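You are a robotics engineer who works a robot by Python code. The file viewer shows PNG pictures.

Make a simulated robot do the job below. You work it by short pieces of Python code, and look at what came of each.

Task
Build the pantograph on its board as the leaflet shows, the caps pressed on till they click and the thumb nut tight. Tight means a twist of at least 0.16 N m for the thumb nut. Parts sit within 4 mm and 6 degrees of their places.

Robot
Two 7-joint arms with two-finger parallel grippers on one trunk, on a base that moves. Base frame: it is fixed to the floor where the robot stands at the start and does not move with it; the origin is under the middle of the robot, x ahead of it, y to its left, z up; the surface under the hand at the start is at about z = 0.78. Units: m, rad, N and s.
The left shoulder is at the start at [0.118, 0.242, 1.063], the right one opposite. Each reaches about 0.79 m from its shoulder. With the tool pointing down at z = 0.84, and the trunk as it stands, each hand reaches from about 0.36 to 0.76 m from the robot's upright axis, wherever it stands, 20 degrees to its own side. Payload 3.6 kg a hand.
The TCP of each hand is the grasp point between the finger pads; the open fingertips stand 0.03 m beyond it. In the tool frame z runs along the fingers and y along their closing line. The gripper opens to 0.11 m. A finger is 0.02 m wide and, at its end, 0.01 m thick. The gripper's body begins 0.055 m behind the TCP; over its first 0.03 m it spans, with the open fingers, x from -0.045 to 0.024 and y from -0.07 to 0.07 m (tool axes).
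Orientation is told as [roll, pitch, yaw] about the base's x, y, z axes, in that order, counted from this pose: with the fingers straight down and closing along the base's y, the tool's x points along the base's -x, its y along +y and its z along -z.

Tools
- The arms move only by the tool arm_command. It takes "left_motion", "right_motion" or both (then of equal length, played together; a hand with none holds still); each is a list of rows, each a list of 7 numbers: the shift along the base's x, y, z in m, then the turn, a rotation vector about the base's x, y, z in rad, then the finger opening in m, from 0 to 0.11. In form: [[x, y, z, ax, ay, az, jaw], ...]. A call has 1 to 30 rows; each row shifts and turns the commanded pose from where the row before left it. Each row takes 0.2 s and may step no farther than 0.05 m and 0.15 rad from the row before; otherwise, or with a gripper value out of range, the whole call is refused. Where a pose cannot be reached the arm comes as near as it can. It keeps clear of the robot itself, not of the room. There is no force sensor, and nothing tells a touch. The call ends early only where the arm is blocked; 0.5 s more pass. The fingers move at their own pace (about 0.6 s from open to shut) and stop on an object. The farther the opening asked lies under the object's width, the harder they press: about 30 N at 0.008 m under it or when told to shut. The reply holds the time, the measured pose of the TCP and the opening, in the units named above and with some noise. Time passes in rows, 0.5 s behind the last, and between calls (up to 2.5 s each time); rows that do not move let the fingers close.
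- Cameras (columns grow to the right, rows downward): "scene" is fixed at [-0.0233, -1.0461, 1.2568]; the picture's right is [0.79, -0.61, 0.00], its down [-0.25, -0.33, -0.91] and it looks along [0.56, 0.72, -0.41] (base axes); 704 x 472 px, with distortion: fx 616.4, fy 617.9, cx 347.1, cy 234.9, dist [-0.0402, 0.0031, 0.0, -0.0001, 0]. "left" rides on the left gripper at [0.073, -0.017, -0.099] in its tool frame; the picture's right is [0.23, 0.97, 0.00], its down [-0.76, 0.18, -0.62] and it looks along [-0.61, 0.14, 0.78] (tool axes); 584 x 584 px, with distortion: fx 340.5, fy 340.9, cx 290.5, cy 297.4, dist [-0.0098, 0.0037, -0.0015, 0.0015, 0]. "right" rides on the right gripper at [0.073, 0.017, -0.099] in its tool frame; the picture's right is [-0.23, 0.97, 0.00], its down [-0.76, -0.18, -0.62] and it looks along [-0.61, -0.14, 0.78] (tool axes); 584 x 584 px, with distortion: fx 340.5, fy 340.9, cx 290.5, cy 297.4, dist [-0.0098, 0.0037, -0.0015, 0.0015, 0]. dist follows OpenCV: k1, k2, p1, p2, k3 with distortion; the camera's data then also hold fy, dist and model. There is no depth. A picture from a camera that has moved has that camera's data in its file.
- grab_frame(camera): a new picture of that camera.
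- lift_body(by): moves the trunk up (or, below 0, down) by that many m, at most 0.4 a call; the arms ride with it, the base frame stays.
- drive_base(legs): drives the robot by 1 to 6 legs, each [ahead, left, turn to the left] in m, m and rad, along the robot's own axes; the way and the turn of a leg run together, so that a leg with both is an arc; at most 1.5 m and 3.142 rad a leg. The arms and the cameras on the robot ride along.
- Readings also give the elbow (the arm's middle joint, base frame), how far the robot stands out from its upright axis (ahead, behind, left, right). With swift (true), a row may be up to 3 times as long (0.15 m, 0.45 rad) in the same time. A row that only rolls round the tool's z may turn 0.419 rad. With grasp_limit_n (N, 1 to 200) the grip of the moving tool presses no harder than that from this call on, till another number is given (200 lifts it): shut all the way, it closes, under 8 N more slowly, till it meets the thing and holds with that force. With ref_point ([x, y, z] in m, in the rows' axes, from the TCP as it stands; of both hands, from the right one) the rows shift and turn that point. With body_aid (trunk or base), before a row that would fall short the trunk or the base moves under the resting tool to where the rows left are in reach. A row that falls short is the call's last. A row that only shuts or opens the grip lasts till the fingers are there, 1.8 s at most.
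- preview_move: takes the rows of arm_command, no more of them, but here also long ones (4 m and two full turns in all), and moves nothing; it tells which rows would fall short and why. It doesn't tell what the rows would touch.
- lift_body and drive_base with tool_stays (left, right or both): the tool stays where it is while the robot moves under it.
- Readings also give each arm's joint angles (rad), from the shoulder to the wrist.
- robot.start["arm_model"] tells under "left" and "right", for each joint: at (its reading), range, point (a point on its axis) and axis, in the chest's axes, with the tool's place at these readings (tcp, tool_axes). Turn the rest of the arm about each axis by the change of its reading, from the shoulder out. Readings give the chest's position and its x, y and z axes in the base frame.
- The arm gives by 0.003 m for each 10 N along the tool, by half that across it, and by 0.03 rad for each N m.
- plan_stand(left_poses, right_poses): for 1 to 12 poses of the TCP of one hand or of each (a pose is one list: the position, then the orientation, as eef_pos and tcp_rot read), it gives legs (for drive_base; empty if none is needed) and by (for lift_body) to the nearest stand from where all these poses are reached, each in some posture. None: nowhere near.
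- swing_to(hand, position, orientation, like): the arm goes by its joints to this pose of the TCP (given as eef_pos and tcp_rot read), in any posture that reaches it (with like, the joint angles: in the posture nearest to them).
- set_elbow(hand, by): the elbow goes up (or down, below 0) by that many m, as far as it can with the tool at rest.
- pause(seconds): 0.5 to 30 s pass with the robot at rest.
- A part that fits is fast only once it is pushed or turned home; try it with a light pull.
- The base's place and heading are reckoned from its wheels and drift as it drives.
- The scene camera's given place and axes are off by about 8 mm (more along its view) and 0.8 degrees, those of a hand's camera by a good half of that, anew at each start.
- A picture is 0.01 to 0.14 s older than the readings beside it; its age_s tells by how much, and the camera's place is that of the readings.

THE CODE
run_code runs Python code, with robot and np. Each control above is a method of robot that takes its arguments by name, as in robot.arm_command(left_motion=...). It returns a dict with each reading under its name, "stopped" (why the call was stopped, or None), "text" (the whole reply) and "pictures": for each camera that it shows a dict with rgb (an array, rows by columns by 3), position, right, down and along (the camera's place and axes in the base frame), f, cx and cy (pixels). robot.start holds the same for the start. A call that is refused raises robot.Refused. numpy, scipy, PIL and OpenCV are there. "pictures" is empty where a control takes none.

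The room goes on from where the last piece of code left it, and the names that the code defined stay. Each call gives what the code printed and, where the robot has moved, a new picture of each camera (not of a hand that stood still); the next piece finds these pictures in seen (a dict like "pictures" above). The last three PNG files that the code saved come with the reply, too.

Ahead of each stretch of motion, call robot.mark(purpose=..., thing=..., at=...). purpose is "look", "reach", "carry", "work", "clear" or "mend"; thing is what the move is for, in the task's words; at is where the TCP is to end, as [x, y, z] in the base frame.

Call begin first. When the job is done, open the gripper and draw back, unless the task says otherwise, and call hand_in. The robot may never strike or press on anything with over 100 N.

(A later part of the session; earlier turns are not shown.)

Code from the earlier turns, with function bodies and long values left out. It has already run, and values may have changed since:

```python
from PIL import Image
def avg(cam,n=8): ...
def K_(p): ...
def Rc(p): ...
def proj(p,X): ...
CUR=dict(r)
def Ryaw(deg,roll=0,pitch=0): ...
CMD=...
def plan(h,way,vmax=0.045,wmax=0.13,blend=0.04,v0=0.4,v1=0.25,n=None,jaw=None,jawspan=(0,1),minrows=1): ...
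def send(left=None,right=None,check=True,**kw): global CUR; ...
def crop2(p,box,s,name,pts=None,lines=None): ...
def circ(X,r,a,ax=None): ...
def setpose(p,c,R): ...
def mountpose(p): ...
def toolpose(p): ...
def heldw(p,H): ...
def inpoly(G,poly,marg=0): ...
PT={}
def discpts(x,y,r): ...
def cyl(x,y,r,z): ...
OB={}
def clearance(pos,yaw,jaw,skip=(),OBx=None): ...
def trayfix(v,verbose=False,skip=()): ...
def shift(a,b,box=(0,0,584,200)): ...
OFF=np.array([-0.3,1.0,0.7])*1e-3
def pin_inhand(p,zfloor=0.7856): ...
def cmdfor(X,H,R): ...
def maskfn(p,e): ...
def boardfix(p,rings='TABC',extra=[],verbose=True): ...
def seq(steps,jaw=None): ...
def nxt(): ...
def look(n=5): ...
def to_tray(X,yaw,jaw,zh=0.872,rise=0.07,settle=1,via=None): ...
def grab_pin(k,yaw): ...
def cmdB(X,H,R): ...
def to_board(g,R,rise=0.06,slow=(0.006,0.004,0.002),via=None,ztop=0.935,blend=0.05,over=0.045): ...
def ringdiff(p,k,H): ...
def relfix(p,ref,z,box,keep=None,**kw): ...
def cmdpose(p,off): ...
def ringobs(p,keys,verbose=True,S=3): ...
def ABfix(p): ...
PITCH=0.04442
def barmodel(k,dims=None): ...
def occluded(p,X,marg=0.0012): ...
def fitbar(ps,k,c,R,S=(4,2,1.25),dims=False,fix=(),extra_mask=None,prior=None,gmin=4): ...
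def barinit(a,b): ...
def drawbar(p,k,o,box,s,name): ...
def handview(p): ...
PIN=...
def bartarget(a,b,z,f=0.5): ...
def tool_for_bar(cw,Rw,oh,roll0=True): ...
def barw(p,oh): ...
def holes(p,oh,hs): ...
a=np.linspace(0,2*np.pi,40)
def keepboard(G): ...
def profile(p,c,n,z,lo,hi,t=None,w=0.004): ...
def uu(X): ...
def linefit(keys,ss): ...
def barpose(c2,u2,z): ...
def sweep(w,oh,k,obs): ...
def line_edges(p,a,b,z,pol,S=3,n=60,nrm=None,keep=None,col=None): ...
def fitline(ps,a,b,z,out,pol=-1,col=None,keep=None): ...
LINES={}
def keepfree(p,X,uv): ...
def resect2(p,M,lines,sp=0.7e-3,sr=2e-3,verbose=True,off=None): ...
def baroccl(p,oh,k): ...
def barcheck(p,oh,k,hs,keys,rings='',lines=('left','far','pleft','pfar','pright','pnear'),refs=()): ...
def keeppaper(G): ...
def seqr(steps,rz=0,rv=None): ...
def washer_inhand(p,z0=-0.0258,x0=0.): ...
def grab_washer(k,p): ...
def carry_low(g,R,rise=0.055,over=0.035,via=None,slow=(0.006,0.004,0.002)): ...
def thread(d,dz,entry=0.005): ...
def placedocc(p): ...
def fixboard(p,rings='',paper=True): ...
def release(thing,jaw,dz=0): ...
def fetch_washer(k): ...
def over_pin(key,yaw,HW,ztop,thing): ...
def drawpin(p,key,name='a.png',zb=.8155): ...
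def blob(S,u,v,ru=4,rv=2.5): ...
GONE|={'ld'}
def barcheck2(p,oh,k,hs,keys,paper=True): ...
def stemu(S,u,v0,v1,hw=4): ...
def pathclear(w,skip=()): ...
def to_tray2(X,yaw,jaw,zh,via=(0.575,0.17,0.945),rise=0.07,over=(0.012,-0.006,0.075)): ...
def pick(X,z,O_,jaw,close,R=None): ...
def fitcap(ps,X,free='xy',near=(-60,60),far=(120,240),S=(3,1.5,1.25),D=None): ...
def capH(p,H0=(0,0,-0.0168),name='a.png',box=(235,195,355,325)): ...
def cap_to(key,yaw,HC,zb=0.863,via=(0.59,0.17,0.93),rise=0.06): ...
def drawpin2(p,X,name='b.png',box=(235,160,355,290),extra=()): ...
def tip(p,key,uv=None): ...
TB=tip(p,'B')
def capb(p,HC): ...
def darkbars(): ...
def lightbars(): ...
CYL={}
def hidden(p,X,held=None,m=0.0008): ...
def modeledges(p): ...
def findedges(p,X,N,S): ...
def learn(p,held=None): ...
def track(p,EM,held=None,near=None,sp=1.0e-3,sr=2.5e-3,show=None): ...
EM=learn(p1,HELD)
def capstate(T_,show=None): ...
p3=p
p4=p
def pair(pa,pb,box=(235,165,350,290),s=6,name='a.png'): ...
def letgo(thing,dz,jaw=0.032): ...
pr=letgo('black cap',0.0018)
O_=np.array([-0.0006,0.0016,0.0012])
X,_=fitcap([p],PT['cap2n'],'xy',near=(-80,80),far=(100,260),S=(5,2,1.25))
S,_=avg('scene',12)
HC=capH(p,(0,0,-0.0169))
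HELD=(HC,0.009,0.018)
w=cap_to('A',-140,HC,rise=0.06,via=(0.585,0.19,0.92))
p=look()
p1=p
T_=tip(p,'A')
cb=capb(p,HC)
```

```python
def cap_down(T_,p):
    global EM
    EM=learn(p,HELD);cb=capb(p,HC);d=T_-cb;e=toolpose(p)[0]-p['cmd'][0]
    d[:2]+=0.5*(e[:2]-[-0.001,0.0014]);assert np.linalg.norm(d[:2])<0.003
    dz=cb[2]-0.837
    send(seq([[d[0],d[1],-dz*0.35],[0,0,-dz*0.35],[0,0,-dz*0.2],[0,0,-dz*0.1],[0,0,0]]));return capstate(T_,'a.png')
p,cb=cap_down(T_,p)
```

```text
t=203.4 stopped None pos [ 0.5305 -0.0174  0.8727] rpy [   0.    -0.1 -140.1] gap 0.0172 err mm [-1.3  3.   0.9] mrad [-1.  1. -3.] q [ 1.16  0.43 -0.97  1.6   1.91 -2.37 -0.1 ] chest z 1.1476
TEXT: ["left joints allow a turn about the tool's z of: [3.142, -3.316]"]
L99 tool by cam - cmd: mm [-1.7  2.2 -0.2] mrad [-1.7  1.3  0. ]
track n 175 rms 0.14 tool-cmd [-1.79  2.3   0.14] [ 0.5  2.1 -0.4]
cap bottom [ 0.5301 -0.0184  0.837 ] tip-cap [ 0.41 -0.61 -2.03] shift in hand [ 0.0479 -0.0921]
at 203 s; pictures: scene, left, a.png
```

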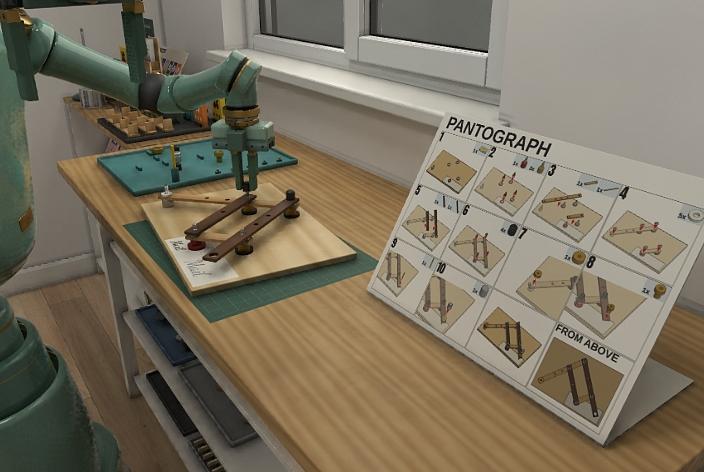

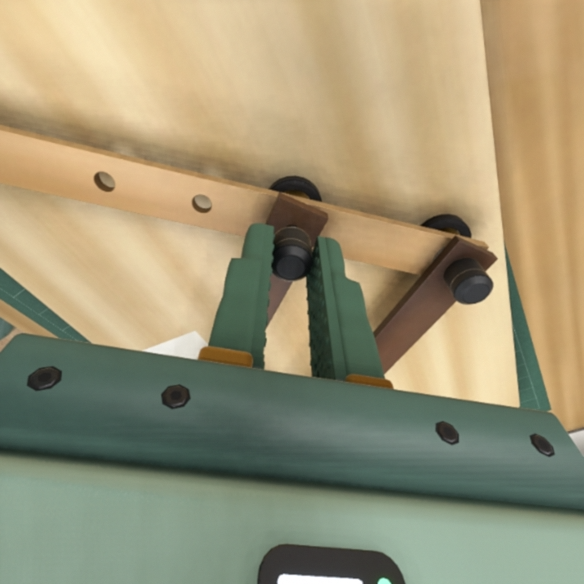

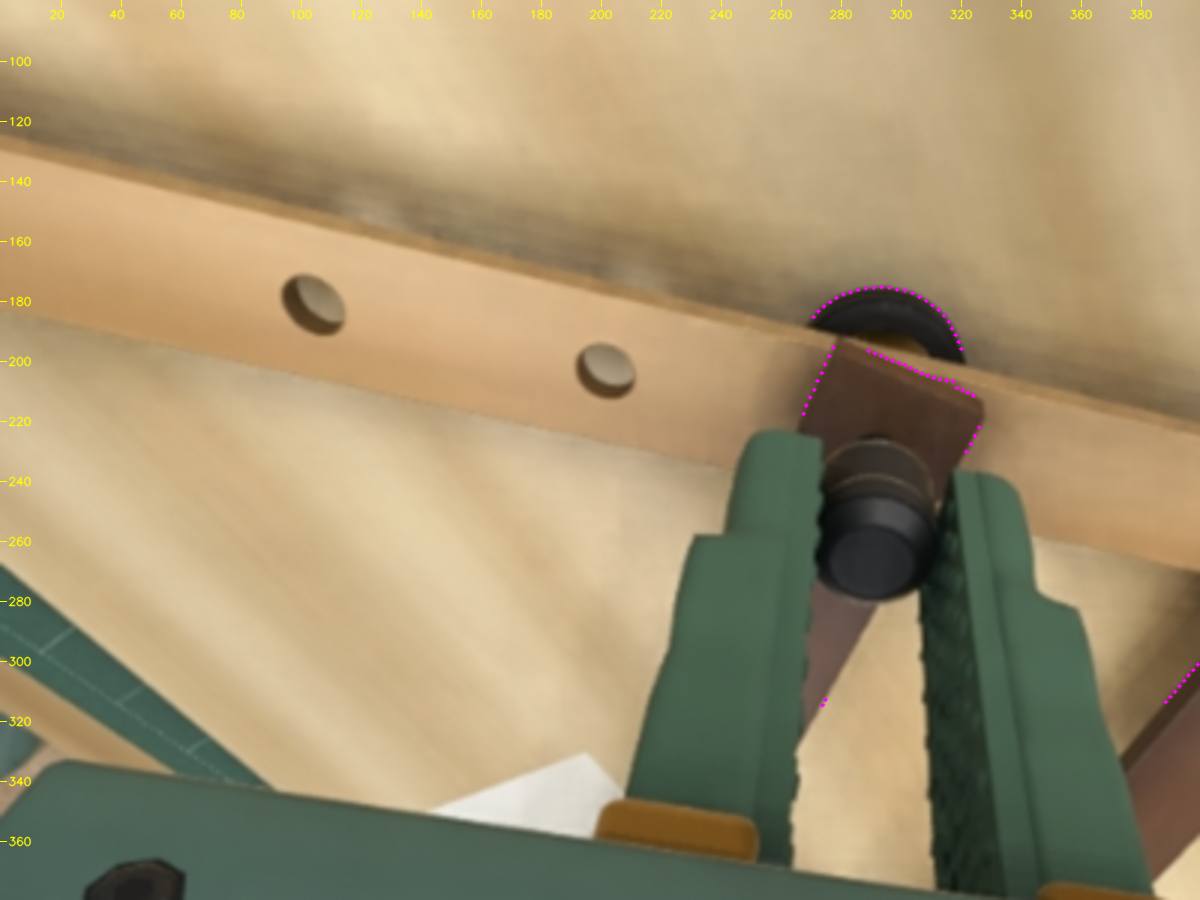

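```python
def cap_press(T_,d,cb,key):
    robot.mark(purpose='work',thing='black cap',at=[*PIN[key],0.860])
    dz=cb[2]-0.8295
    send(seq([[d[0],d[1],-0.001],[0,0,-(dz-0.001)*0.45],[0,0,-(dz-0.001)*0.55],[0,0,0]]))
    p,cb=capstate(T_);e=toolpose(p)[0]-p['cmd'][0]
    if cb[2]>0.8312 or np.linalg.norm((T_-cb)[:2])>0.0012: print('NOT FREE');return p,cb
    dz=cb[2]-0.8258+0.0075;d=(T_-cb)[:2]*0.5
    send(seq([[d[0],d[1],-dz*0.3],[0,0,-dz*0.25],[0,0,-dz*0.25],[0,0,-dz*0.2],[0,0,0]]))
    return capstate(T_)
p3,cb=cap_press(T_,(0.0003,-0.0004),cb,'A')
```

```text
t=204.7 stopped None pos [ 0.5314 -0.0187  0.8639] rpy [   0.    -0.1 -140.1] gap 0.0172 err mm [-0.7  2.1 -0.4] mrad [-1.  1. -2.] q [ 1.13  0.41 -0.94  1.59  1.88 -2.38 -0.11] chest z 1.1472
TEXT: ["left joints allow a turn about the tool's z of: [2.967, -3.316]"]
L100 tool by cam - cmd: mm [-2.1  1.2  0.2] mrad [-1.5  2.1  0.3]
track n 156 rms 0.32 tool-cmd [-2.39  2.06 -0.28] [ 5.9 -7.9  3.9]
cap bottom [ 0.5301 -0.0188  0.8291] tip-cap [ 0.36 -0.16  5.92] shift in hand [ 0.073  -0.0585]
t=205.9 stopped None pos [ 0.5307 -0.0197  0.8615] rpy [   0.2   -0.1 -140.1] gap 0.0172 err mm [-1.6  1.1  8. ] mrad [-3. -1. -3.] q [ 1.12  0.41 -0.94  1.58  1.86 -2.37 -0.13] chest z 1.1488
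TEXT: ["left joints allow a turn about the tool's z of: [2.967, -3.316]"]
L101 tool by cam - cmd: mm [-0.4  1.6  7.8] mrad [-4.2 -2.2 -0.4]
track n 113 rms 0.60 tool-cmd [-0.78  3.42  3.84] [-48.6  23.4   4.3]
cap bottom [ 0.5308 -0.0194  0.8225] tip-cap [-0.34  0.47 12.52] shift in hand [-0.0405  0.078 ]
at 206 s; pictures: scene, left
```

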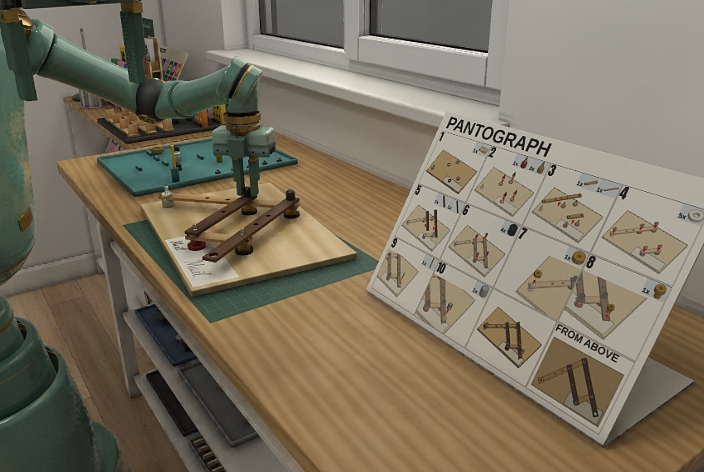

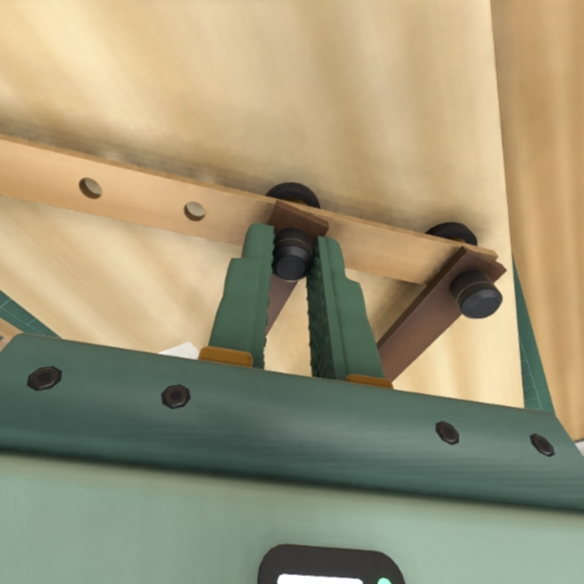

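```python
def reprior(p):
    mountpose(p);t,Rt=toolpose(p);e=t-p['cmd'][0];off=np.array([0.5*e[0]-0.0005,0.5*e[1]+0.0007,e[2] if e[2]>0.002 else 0.5*e[2]])
    setpose(p,p['position']+p['cmd'][0]+off-t,Rc(p));p['prior']=(np.array(p['position']),Rc(p))
def capstate(T_,show=None):
    p=look();reprior(p);track(p,EM,HELD,T_,show=show);cb=capb(p,HC);print('cap bottom',np.round(cb,4),'tip-cap',np.round((T_-cb)*1e3,2),'shift in hand',shift(p1,p,(279,240,305,276)));return p,cb
reprior(p3);track(p3,EM,HELD,T_,sr=1.2e-3);cb=capb(p3,HC);print(cb)
def pull(p3,up=0.0026):
    e=toolpose(p3)[0][2]-p3['cmd'][0][2];dz=e+up
    send(seq([[0,0,dz*0.5],[0,0,dz*0.33],[0,0,dz*0.17],[0,0,0]]));p4=look();pair(p3,p4)
    print('ring',shift(p3,p4,(270,172,320,192)),'bar end',shift(p3,p4,(283,198,335,222)));return p4
if abs(cb[2]-0.8258)<0.001: p4=pull(p3)
```

```text
track n 155 rms 0.27 tool-cmd [-2.83  1.45  6.92] [  0.2 -12.2   5. ]
[ 0.53   -0.0197  0.8255]
t=206.8 stopped None pos [ 0.5308 -0.0206  0.8643] rpy [   0.1   -0.1 -140.1] gap 0.0172 err mm [-1.5  0.2  1.3] mrad [-1.  0. -3.] q [ 1.13  0.41 -0.95  1.59  1.88 -2.38 -0.11] chest z 1.147
TEXT: ["left joints allow a turn about the tool's z of: [2.967, -3.316]"]
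L102 tool by cam - cmd: mm [-0.8  1.6  0.4] mrad [-1.1  1.3 -0.7]
ring [ 1.0353 -1.3528] bar end [1.0727 0.1753]
at 207 s; pictures: scene, a.png
```

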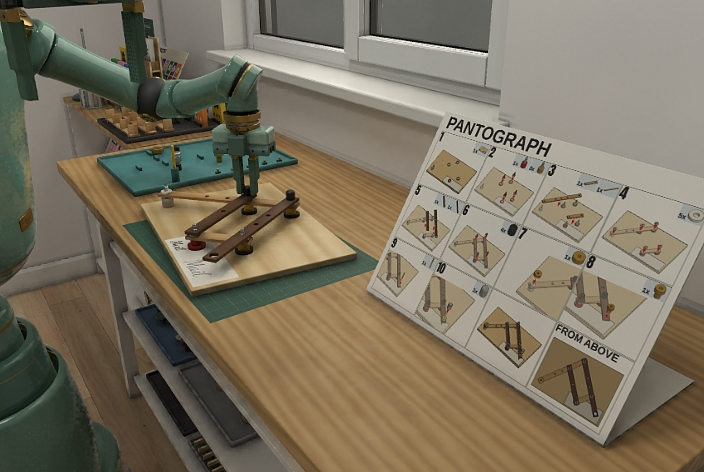

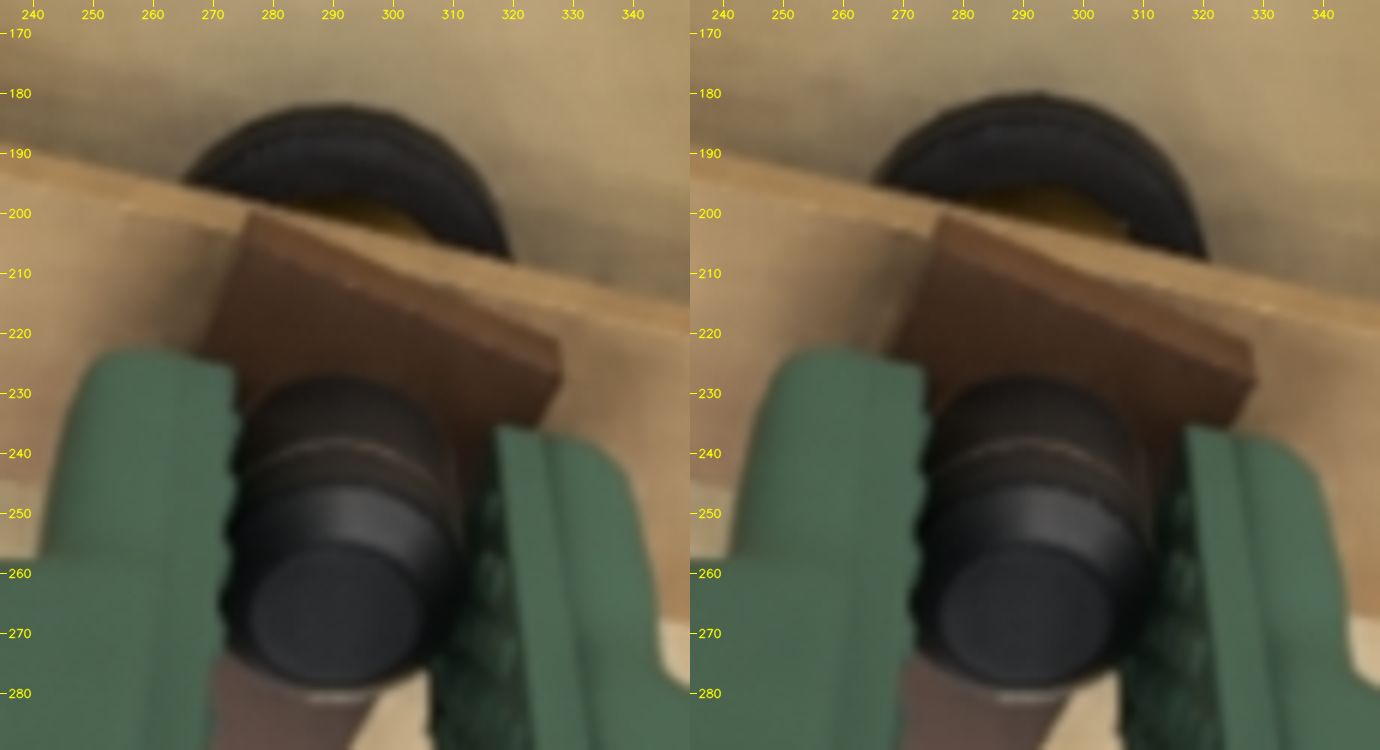

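```python
pr=letgo('black cap',0.0027)
CYL['A']=(*T_[:2],0.009,0.8258,0.8438)
w=to_tray2(PT['cap3n'],-136,0.032,0.846,via=(0.565,0.19,0.94),rise=0.055,over=(0.008,-0.008,0.07))
pc=pathclear(w,skip=('capB',));print(len(w),pc);assert pc[0]>9
robot.mark(purpose='reach',thing='black cap',at=[*PT['cap3n'][:2],0.8208])
send(w);p=look()
O_=np.array([-0.0006,0.0016,0.0012]);cmdpose(p,O_)
X,_=fitcap([p],PT['cap3n'],'xy',near=(-80,80),far=(100,260),S=(5,2,1.25));print((X-PT['cap3n'])*1e3)
S,_=avg('scene',12);crop2(S,(155,175,320,265),7,'s1.png')
```

```text
t=208.0 stopped None pos [ 0.5329 -0.0188  0.8622] rpy [   0.    -0.2 -140.1] gap 0.0323 err mm [0.6 2.  1.9] mrad [-2.  2. -3.] q [ 1.13  0.41 -0.94  1.58  1.87 -2.37 -0.12] chest z 1.1471
TEXT: ["left joints allow a turn about the tool's z of: [2.967, -3.316]"]
L103 tool by cam - cmd: mm [0.5 2.1 0.5] mrad [ 0.8  3.7 -0.6]
13 (np.float64(13.5), 'cap3', 11)
t=210.9 stopped None pos [0.5438 0.3502 0.8468] rpy [  -0.2    0.  -136.2] gap 0.0323 err mm [-1.8  0.8  1.5] mrad [ 2.  2. -3.] q [ 0.36  1.67 -0.63  2.04  1.83 -1.34 -1.01] chest z 1.1471
TEXT: ["left joints allow a turn about the tool's z of: [1.92, -4.014]"]
L104 tool by cam - cmd: mm [-1.2  2.1  1.1] mrad [ 2.7  3.4 -3.2]
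cap [545.83 349.47 804.  ] [ 9.  18.   3.5] rms 0.10 82
[ 0.5367 -0.9071  0.    ]
at 211 s; pictures: scene, left, s1.png
```

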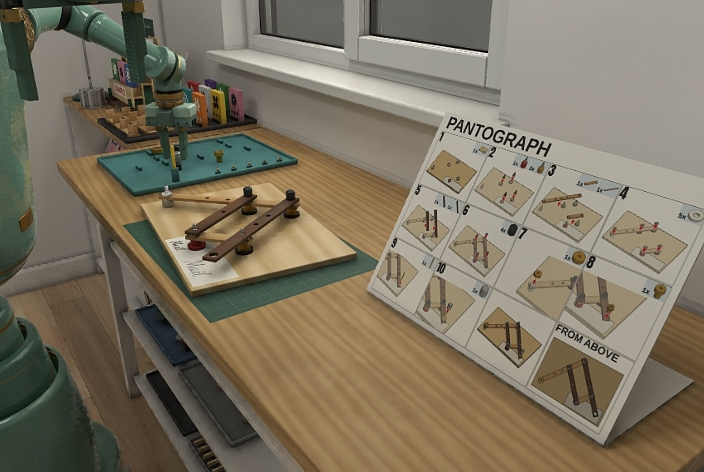

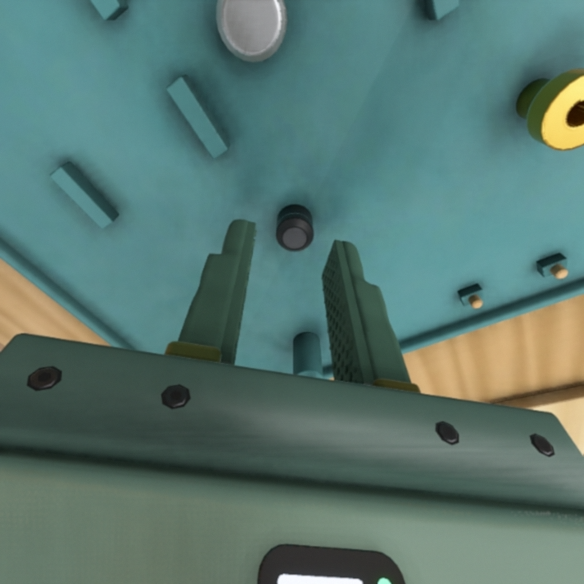

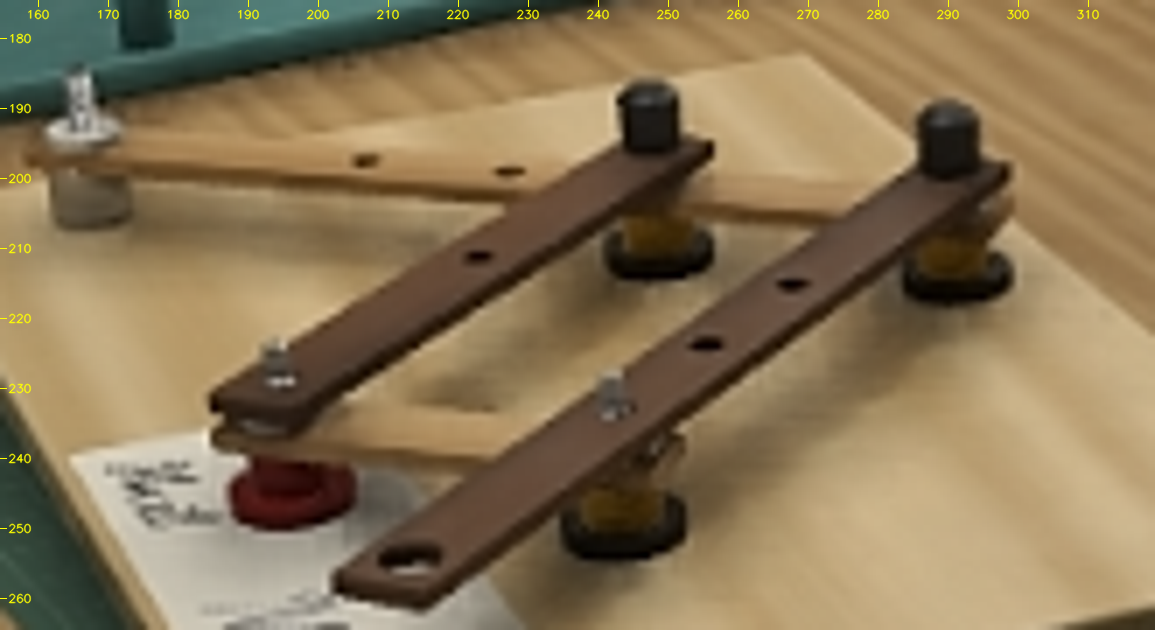

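```python
_me=modeledges
def modeledges(p):
    X,N=_me(p);X=list(X);N=list(N);C=p['position'];A,T,B,C_=[np.array(PIN[k]) for k in 'ATBC'];uB=(B-C_)/np.linalg.norm(B-C_)
    for c_,r_ in(((A+T)/2,.0046),(C_+uB*PITCH,.0046),(C_+uB*2*PITCH,.0046),(C_-uB*2*PITCH,.008)):
        v=(C[:2]-c_)/np.linalg.norm(C[:2]-c_);a0=np.arctan2(v[1],v[0])
        for an in a0+np.linspace(-0.9,0.9,11):
            n=np.array([np.cos(an),np.sin(an)]);X.append([*(c_+r_*n),0.8255]);N.append([*(-n),0])
    return np.array(X),np.array(N)
p=pick(X,0.8208,O_-[0.0002,0.0002,0.0002],0.028,0.009);pgrip=p
HC=capH(p,(0,0,-0.0169));HELD=(HC,0.009,0.018);GONE.add('cap3')
assert 0.0165<CUR['left_finger_gap']<0.0185 and np.abs(HC[:2]).max()<0.002
w=cap_to('T',-112,HC,rise=0.10,via=(0.53,0.19,0.945))
pc=pathclear(w,skip=('capB','cap3'));print(pc);assert pc[0]>15
print([np.round(x_[0],3).tolist() for x_ in w])
robot.mark(purpose='carry',thing='black cap',at=[*PIN['T'],0.861])
send(w);p=look();p1=p
fixboard(p);T_=tip(p,'T');cb=capb(p,HC);print('cap bottom',cb,'tip-cap',(T_-cb)*1e3)
drawpin2(p,T_,extra=[proj(p,circ(heldw(p,HC),0.0055,a))]);
```

```text
t=212.6 stopped None pos [0.5448 0.3497 0.8202] rpy [  -0.3    0.  -136.2] gap 0.0171 err mm [-1.8  1.6  0.4] mrad [ 4.  3. -3.] q [ 0.34  1.6  -0.64  2.    1.76 -1.33 -1.01] chest z 1.1471
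TEXT: ["left joints allow a turn about the tool's z of: [1.92, -4.014]"]
L105 tool by cam - cmd: mm [-1.3  1.6  0.4] mrad [ 3.4  4.8 -2.5]
cap [  0.43   0.42 -16.9 ] [ 9.  18.   3.5] rms 0.16 44
(np.float64(27.3), 'rest0', 0)
[[0.548, 0.348, 0.842], [0.549, 0.348, 0.881], [0.548, 0.331, 0.918], [0.543, 0.29, 0.929], [0.538, 0.248, 0.936], [0.531, 0.206, 0.942], [0.517, 0.166, 0.944], [0.497, 0.128, 0.943], [0.477, 0.09, 0.941], [0.457, 0.052, 0.939], [0.437, 0.014, 0.938], [0.417, -0.024, 0.936], [0.397, -0.062, 0.935], [0.38, -0.094, 0.93], [0.375, -0.104, 0.911], [0.375, -0.104, 0.898], [0.375, -0.104, 0.898]]
t=216.5 stopped None pos [ 0.3736 -0.1038  0.8984] rpy [   0.1   -0.1 -112. ] gap 0.0171 err mm [-1.3  0.6  0.2] mrad [-1. -1.  1.] q [ 1.31  0.15 -1.25  1.73  2.03 -2.36  0.9 ] chest z 1.1481
TEXT: ["left joints allow a turn about the tool's z of: [4.189, -3.142]"]
L106 tool by cam - cmd: mm [-0.9  2.2  0.8] mrad [-2.4 -0.1 -1.4]
Traceback (most recent call last):
  File "code80", line 17, in fixboard
    for ref in (L6,L10): M+=[m for m in matches(p,ref,ZB,BOX,keeppaper) if not p['occ'](np.array([m[0]]),None)[0]]
                                        ~~~~~~~^^^^^^^^^^^^^^^^^^^^^^^^
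  File "code29", line 34, in matches
    if keep is not None: m=m&keep(G).astype(np.uint8)
                             ~~~~^^^
  File "code72", line 43, in keeppaper
    def keeppaper(G): return keepboard(G)&inpoly(G,pc,-0.004)
                                          ~~~~~~^^^^^^^^^^^^^
  File "code29", line 63, in inpoly
    ok=np.ones(G.shape[:-1],bool);c=np.mean(poly,0)
                                    ~~~~~~~^^^^^^^^
TypeError: the resolved dtypes are not compatible with add.reduce. Resolved (dtype('<U32'), dtype('<U32'), dtype('<U64'))
at 216 s; pictures: scene, left, a.png
```

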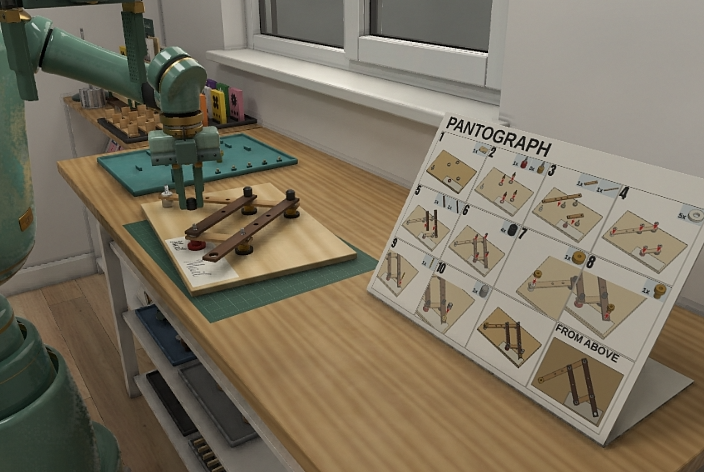

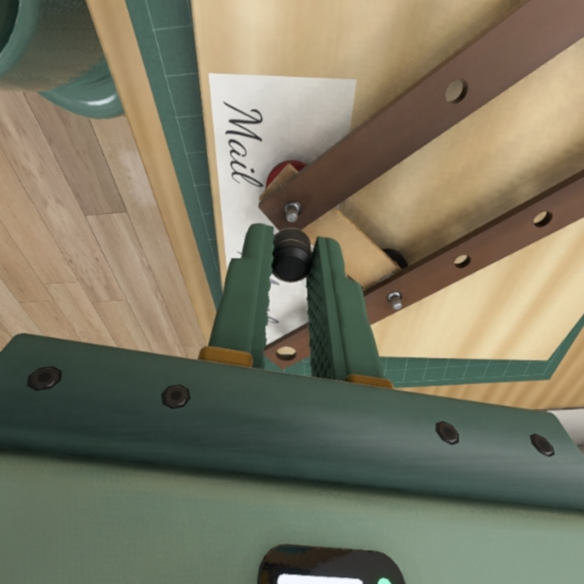

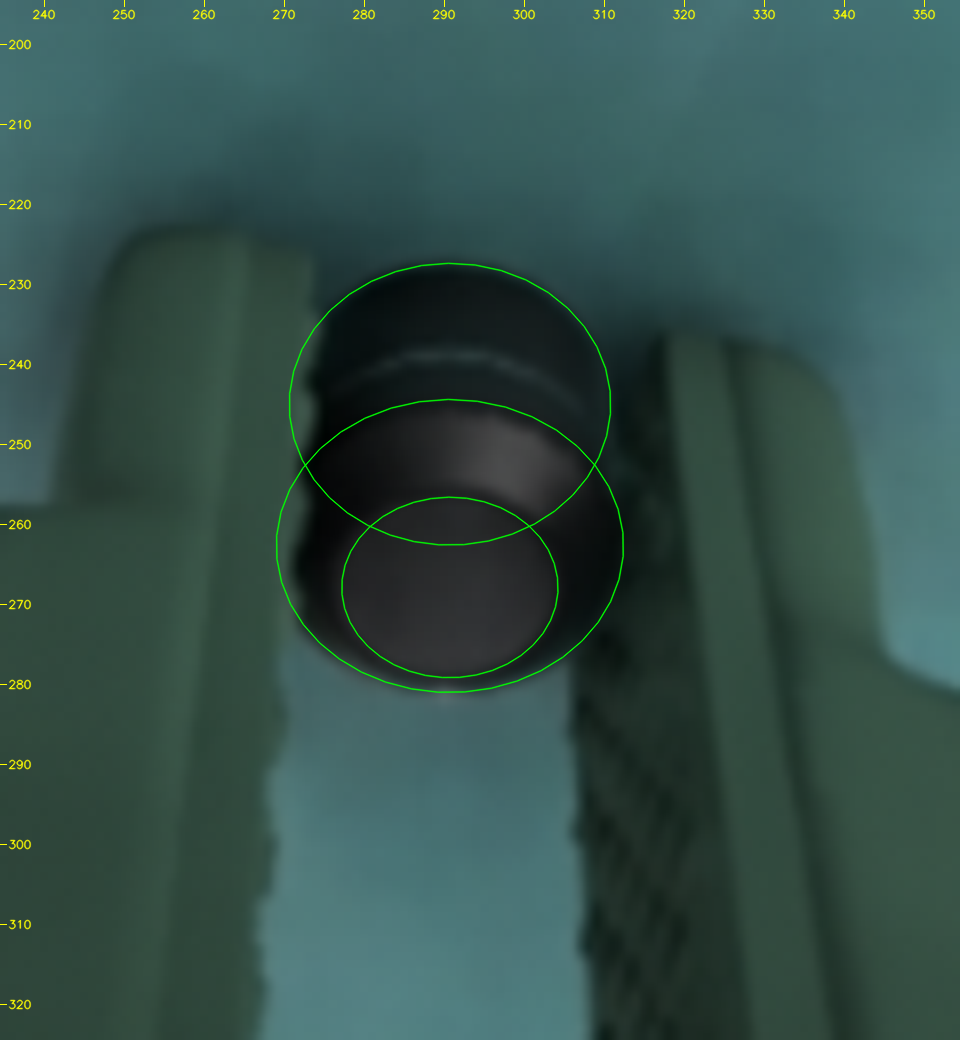

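```python
def isect(k1,k2):
    a1,b1,a2,b2=[np.array(LINES[k][e]) for k in(k1,k2) for e in 'ab'];s=np.linalg.solve(np.c_[b1-a1,a2-b2],a2-a1);return a1+(b1-a1)*s[0]
PAPER=np.array([isect('pnear','pleft'),isect('pleft','pfar'),isect('pfar','pright'),isect('pright','pnear')]);print(PAPER)
def keeppaper(G): return keepboard(G)&inpoly(G,PAPER,-0.004)
fixboard(p);T_=tip(p,'T');TC=tip(p,'C');cb=capb(p,HC);print('cap bottom',cb,'tip-cap',(T_-cb)*1e3)
drawpin2(p,T_,extra=[proj(p,circ(heldw(p,HC),0.0055,a))]);
```

```text
[[ 0.3421 -0.04  ]
 [ 0.4155 -0.0544]
 [ 0.3773 -0.2504]
 [ 0.3037 -0.2362]]
pts 12 med 0.11 [('far', 9, -0.03, 0.11), ('near', 37, 0.3, 0.14), ('pleft', 120, 0.02, 0.14), ('pfar', 7, -0.06, 0.07), ('pnear', 53, -0.18, 0.11)] | tool-cmd [-0.56  1.12 -0.56] [-3.   2.2 -1.7] sd [0.27 0.26 0.14 1.31 1.27 0.65]
T tip [ 375.02 -103.8   835.  ] r 2.44 rms 0.29 vs PIN [ 0.32 -0.  ]
C tip [ 430.59 -172.4   835.  ] r 2.29 rms 0.08 vs PIN [0.09 0.5 ]
cap bottom [ 0.3745 -0.104   0.8627] tip-cap [  0.5532   0.1817 -27.7375]
at 216 s; pictures: b.png
```

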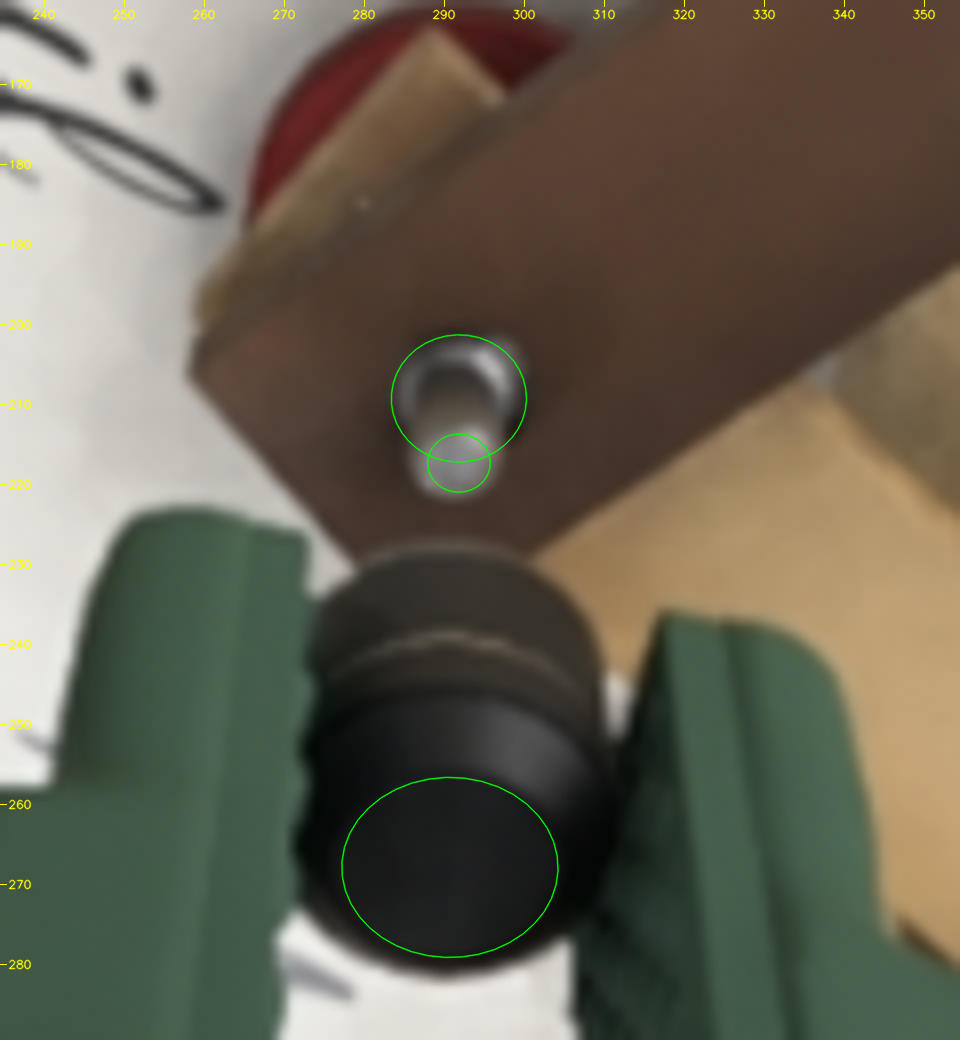

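```python
T_=T_+[-0.00015,0.00005,0]
p,cb=cap_down(T_,p)
fixboard(p);print('by lines',(T_-capb(p,HC))*1e3)
```

```text
t=217.5 stopped None pos [ 0.3735 -0.104   0.8739] rpy [   0.1   -0.1 -112. ] gap 0.0171 err mm [-2.   0.4  1.4] mrad [-1. -1.  1.] q [ 1.23  0.14 -1.23  1.71  1.95 -2.36  0.85] chest z 1.1471
TEXT: ["left joints allow a turn about the tool's z of: [4.014, -2.269]"]
L107 tool by cam - cmd: mm [-0.3  1.  -0.9] mrad [-2.4  0.2 -1.9]
track n 350 rms 0.11 tool-cmd [-0.86  0.94 -0.19] [-3.   1.7 -1.5]
cap bottom [ 0.3748 -0.1041  0.8374] tip-cap [ 0.07  0.32 -2.37] shift in hand [-0.5211 -0.0972]
pts 12 med 0.06 [('near', 37, 0.4, 0.12), ('pleft', 120, 0.0, 0.13), ('pfar', 8, -0.1, 0.11), ('pnear', 49, -0.26, 0.09)] | tool-cmd [-0.76  0.93 -0.1 ] [-2.7  3.1 -1.8] sd [0.42 0.3  0.13 1.69 2.23 0.68]
by lines [ 0.01    0.3238 -2.468 ]
at 218 s; pictures: scene, left, a.png
```

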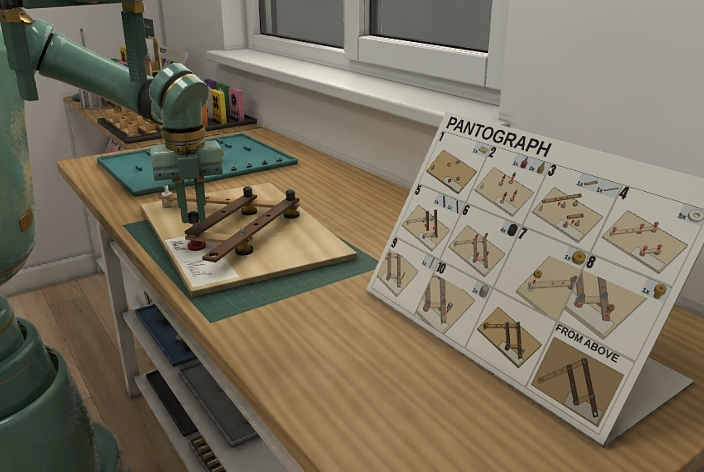

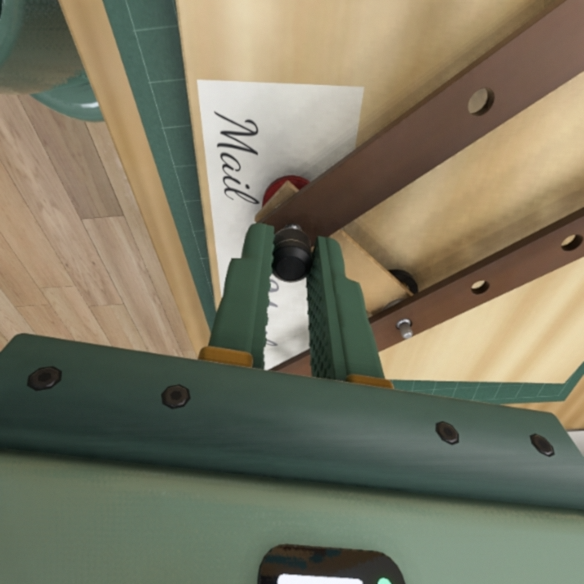

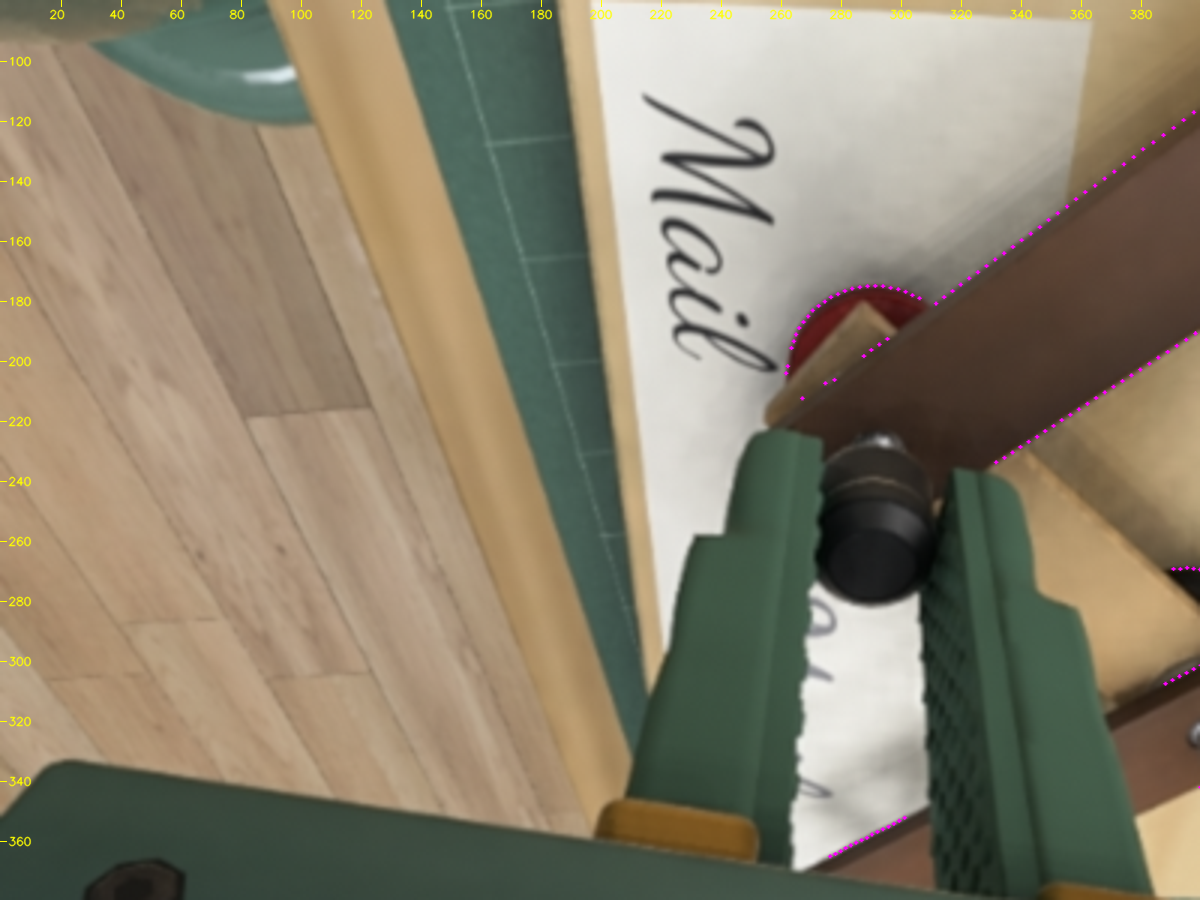

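```python
p3,cb=cap_press(T_,(0.00005,0.0003),cb,'T')
e=toolpose(p3)[0][2]-p3['cmd'][0][2]
if abs(cb[2]-0.8258)<0.0009 and e>0.005: p4=pull(p3)
```

```text
t=218.5 stopped None pos [ 0.3737 -0.1038  0.8665] rpy [   0.1   -0.1 -112. ] gap 0.0171 err mm [-1.8  0.3  1.9] mrad [-2. -0.  1.] q [ 1.21  0.14 -1.23  1.7   1.92 -2.35  0.83] chest z 1.1471
TEXT: ["left joints allow a turn about the tool's z of: [4.014, -2.269]"]
L108 tool by cam - cmd: mm [-2.8  0.3 -0.2] mrad [-2.  -0.4 -1.4]
track n 326 rms 0.12 tool-cmd [-1.23  0.99 -0.22] [-3.3  1.3 -1.1]
cap bottom [ 0.3745 -0.1037  0.8295] tip-cap [ 0.37 -0.01  5.53] shift in hand [-0.7613 -0.1485]
t=219.6 stopped None pos [ 0.3742 -0.1037  0.8617] rpy [   0.2   -0.4 -112.2] gap 0.0171 err mm [-1.5  0.4  8.3] mrad [-8. -1. -3.] q [ 1.19  0.14 -1.23  1.7   1.89 -2.34  0.81] chest z 1.1468
TEXT: ["left joints allow a turn about the tool's z of: [4.014, -2.269]"]
L109 tool by cam - cmd: mm [-1.7  0.5  7.1] mrad [-10.8  -2.3  -3.7]
track n 308 rms 0.15 tool-cmd [-0.92  0.66  6.71] [-5.8  3.4 -2.9]
cap bottom [ 0.3749 -0.1042  0.8252] tip-cap [-0.05  0.4   9.77] shift in hand [-0.9896 -0.2247]
t=220.6 stopped None pos [ 0.3735 -0.1046  0.8631] rpy [   0.2   -0.3 -112.1] gap 0.0171 err mm [-2.2 -0.5  0.4] mrad [-6. -1. -2.] q [ 1.21  0.15 -1.23  1.7   1.9  -2.34  0.82] chest z 1.1474
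TEXT: ["left joints allow a turn about the tool's z of: [4.014, -2.269]"]
L110 tool by cam - cmd: mm [-1.7  1.3  0.3] mrad [-4.2 -1.7 -0.8]
ring [ 0.2221 -0.3321] bar end [-0.2345  0.2452]
at 221 s; pictures: scene, left, a.png
```

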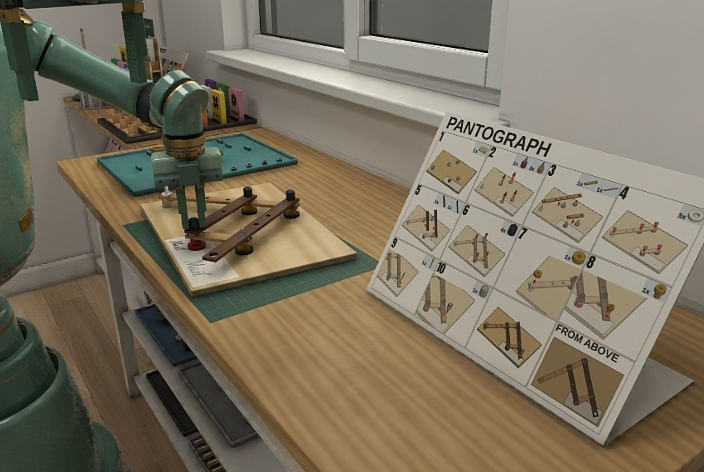

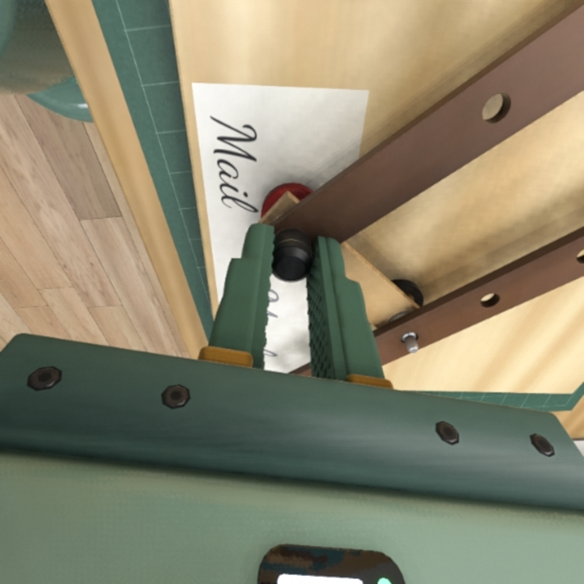

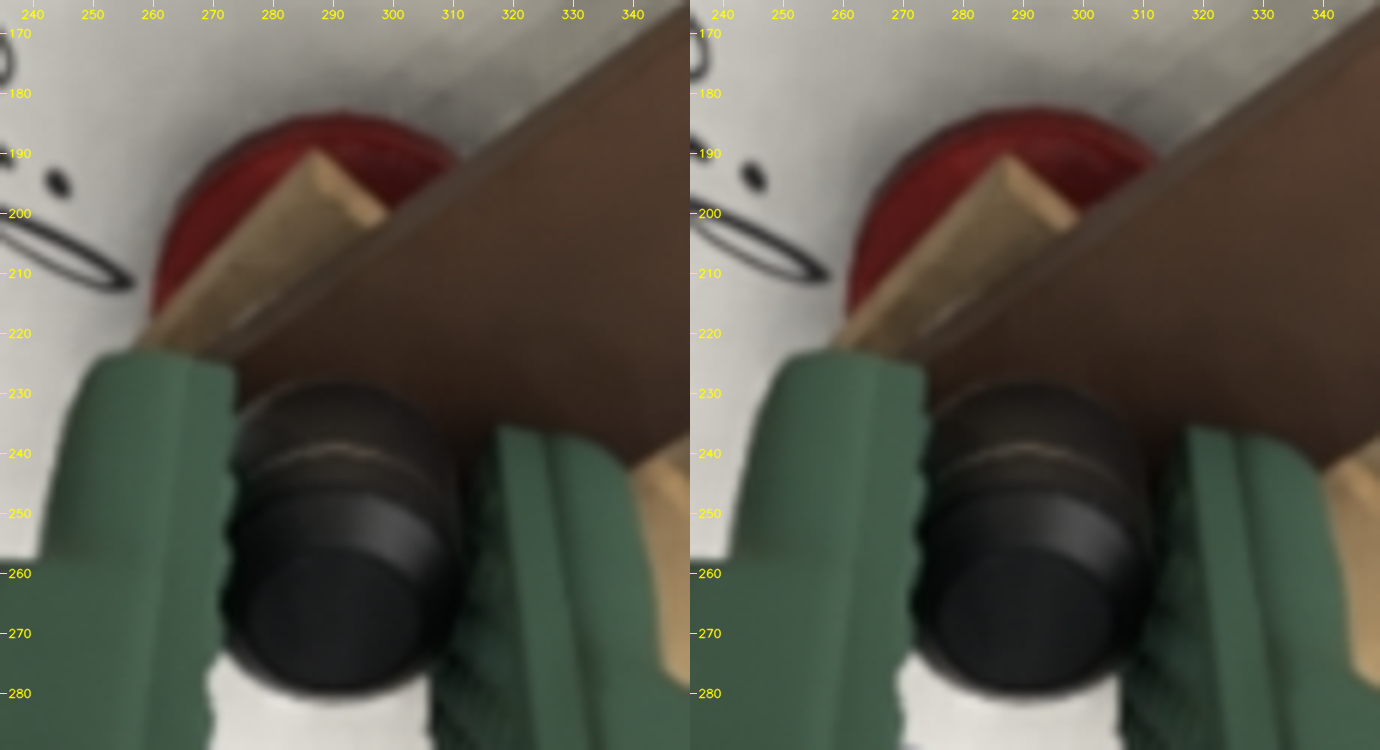

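```python
reprior(p4);fixboard(p4);lift=capb(p4,HC)[2]-0.8253;print('lift',lift)
print('dark bar',shift(p3,p4,(325,165,350,195)),'paper',shift(p3,p4,(205,130,255,212)))
pr=letgo('black cap',float(np.clip(lift,0.0015,0.0026)))
CYL['T']=(*T_[:2],0.009,0.8258,0.8438)
c,R,j=CMD['left'];g=np.r_[PT['cap4'][:2],0.846]-OFF;Rg=Ryaw(-125)
w=plan('left',[(c+[0,0,0.06],R),(np.array([0.55,0.22,0.945]),Ryaw(-120)),(g+[-0.004,-0.02,0.055],Rg),(g,Rg)],blend=0.05);w+=[w[-1]]
cl=pathclear(w,skip=('capB',));print(len(w),cl,clearance(np.r_[PT['cap4'][:2],0.8208],-125,0.032,skip=('cap4',)));assert cl[0]>9
robot.mark(purpose='reach',thing='black cap',at=[*PT['cap4'][:2],0.8208])
send(w);p=look()
O_=np.array([-0.0006,0.0014,0.0012]);cmdpose(p,O_)
X,_=fitcap([p],PT['cap4'],'xy',near=(-80,80),far=(100,260),S=(6,3,1.5,1.25));print((X-PT['cap4'])*1e3)
crop2(p,(130,120,370,300),5,'a.png',lines=[proj(p,circ(X,0.0055,a)),proj(p,circ(X-[0,0,0.018],0.009,a))])
S,_=avg('scene',12);crop2(S,(155,175,320,265),7,'s1.png')
```

```text
pts 12 med 0.12 [('near', 37, 0.44, 0.1), ('pleft', 120, 0.01, 0.14), ('pfar', 8, -0.08, 0.1), ('pnear', 49, -0.28, 0.11)] | tool-cmd [-1.36  0.66 -1.33] [-4.7  2.  -1.4] sd [0.45 0.3  0.13 1.76 2.52 0.68]
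lift 0.0012060350303415568
dark bar [0.3286 0.6404] paper [ 1.2595 -1.0148]
t=221.6 stopped None pos [ 0.3745 -0.1038  0.8623] rpy [  -0.1    0.1 -112.2] gap 0.032 err mm [-1.2  0.3  1.1] mrad [ 2.  0. -4.] q [ 1.21  0.14 -1.24  1.69  1.91 -2.34  0.82] chest z 1.1474
TEXT: ["left joints allow a turn about the tool's z of: [4.014, -2.269]"]
L111 tool by cam - cmd: mm [-0.2  1.5 -0.3] mrad [ 1.1 -3.9 -2.7]
19 (np.float64(13.8), 'cap4', 17) (np.float64(7.0), 'nut')
t=226.3 stopped None pos [0.6079 0.4992 0.8464] rpy [  -0.1   -0.1 -125.4] gap 0.032 err mm [-0.7  1.4  1.1] mrad [-1.  2. -6.] q [ 0.5   1.75 -0.9   1.56  2.11 -1.19 -1.51] chest z 1.1492
TEXT: ["left joints allow a turn about the tool's z of: [1.396, -5.061]"]
L112 tool by cam - cmd: mm [-1.6  2.  -0.3] mrad [-0.2  0.6 -4.9]
cap [608.23 497.48 804.06] [ 9.  18.   3.5] rms 0.10 82
[-0.0664 -1.3606  0.    ]
at 226 s; pictures: scene, left, a.png, s1.png
```

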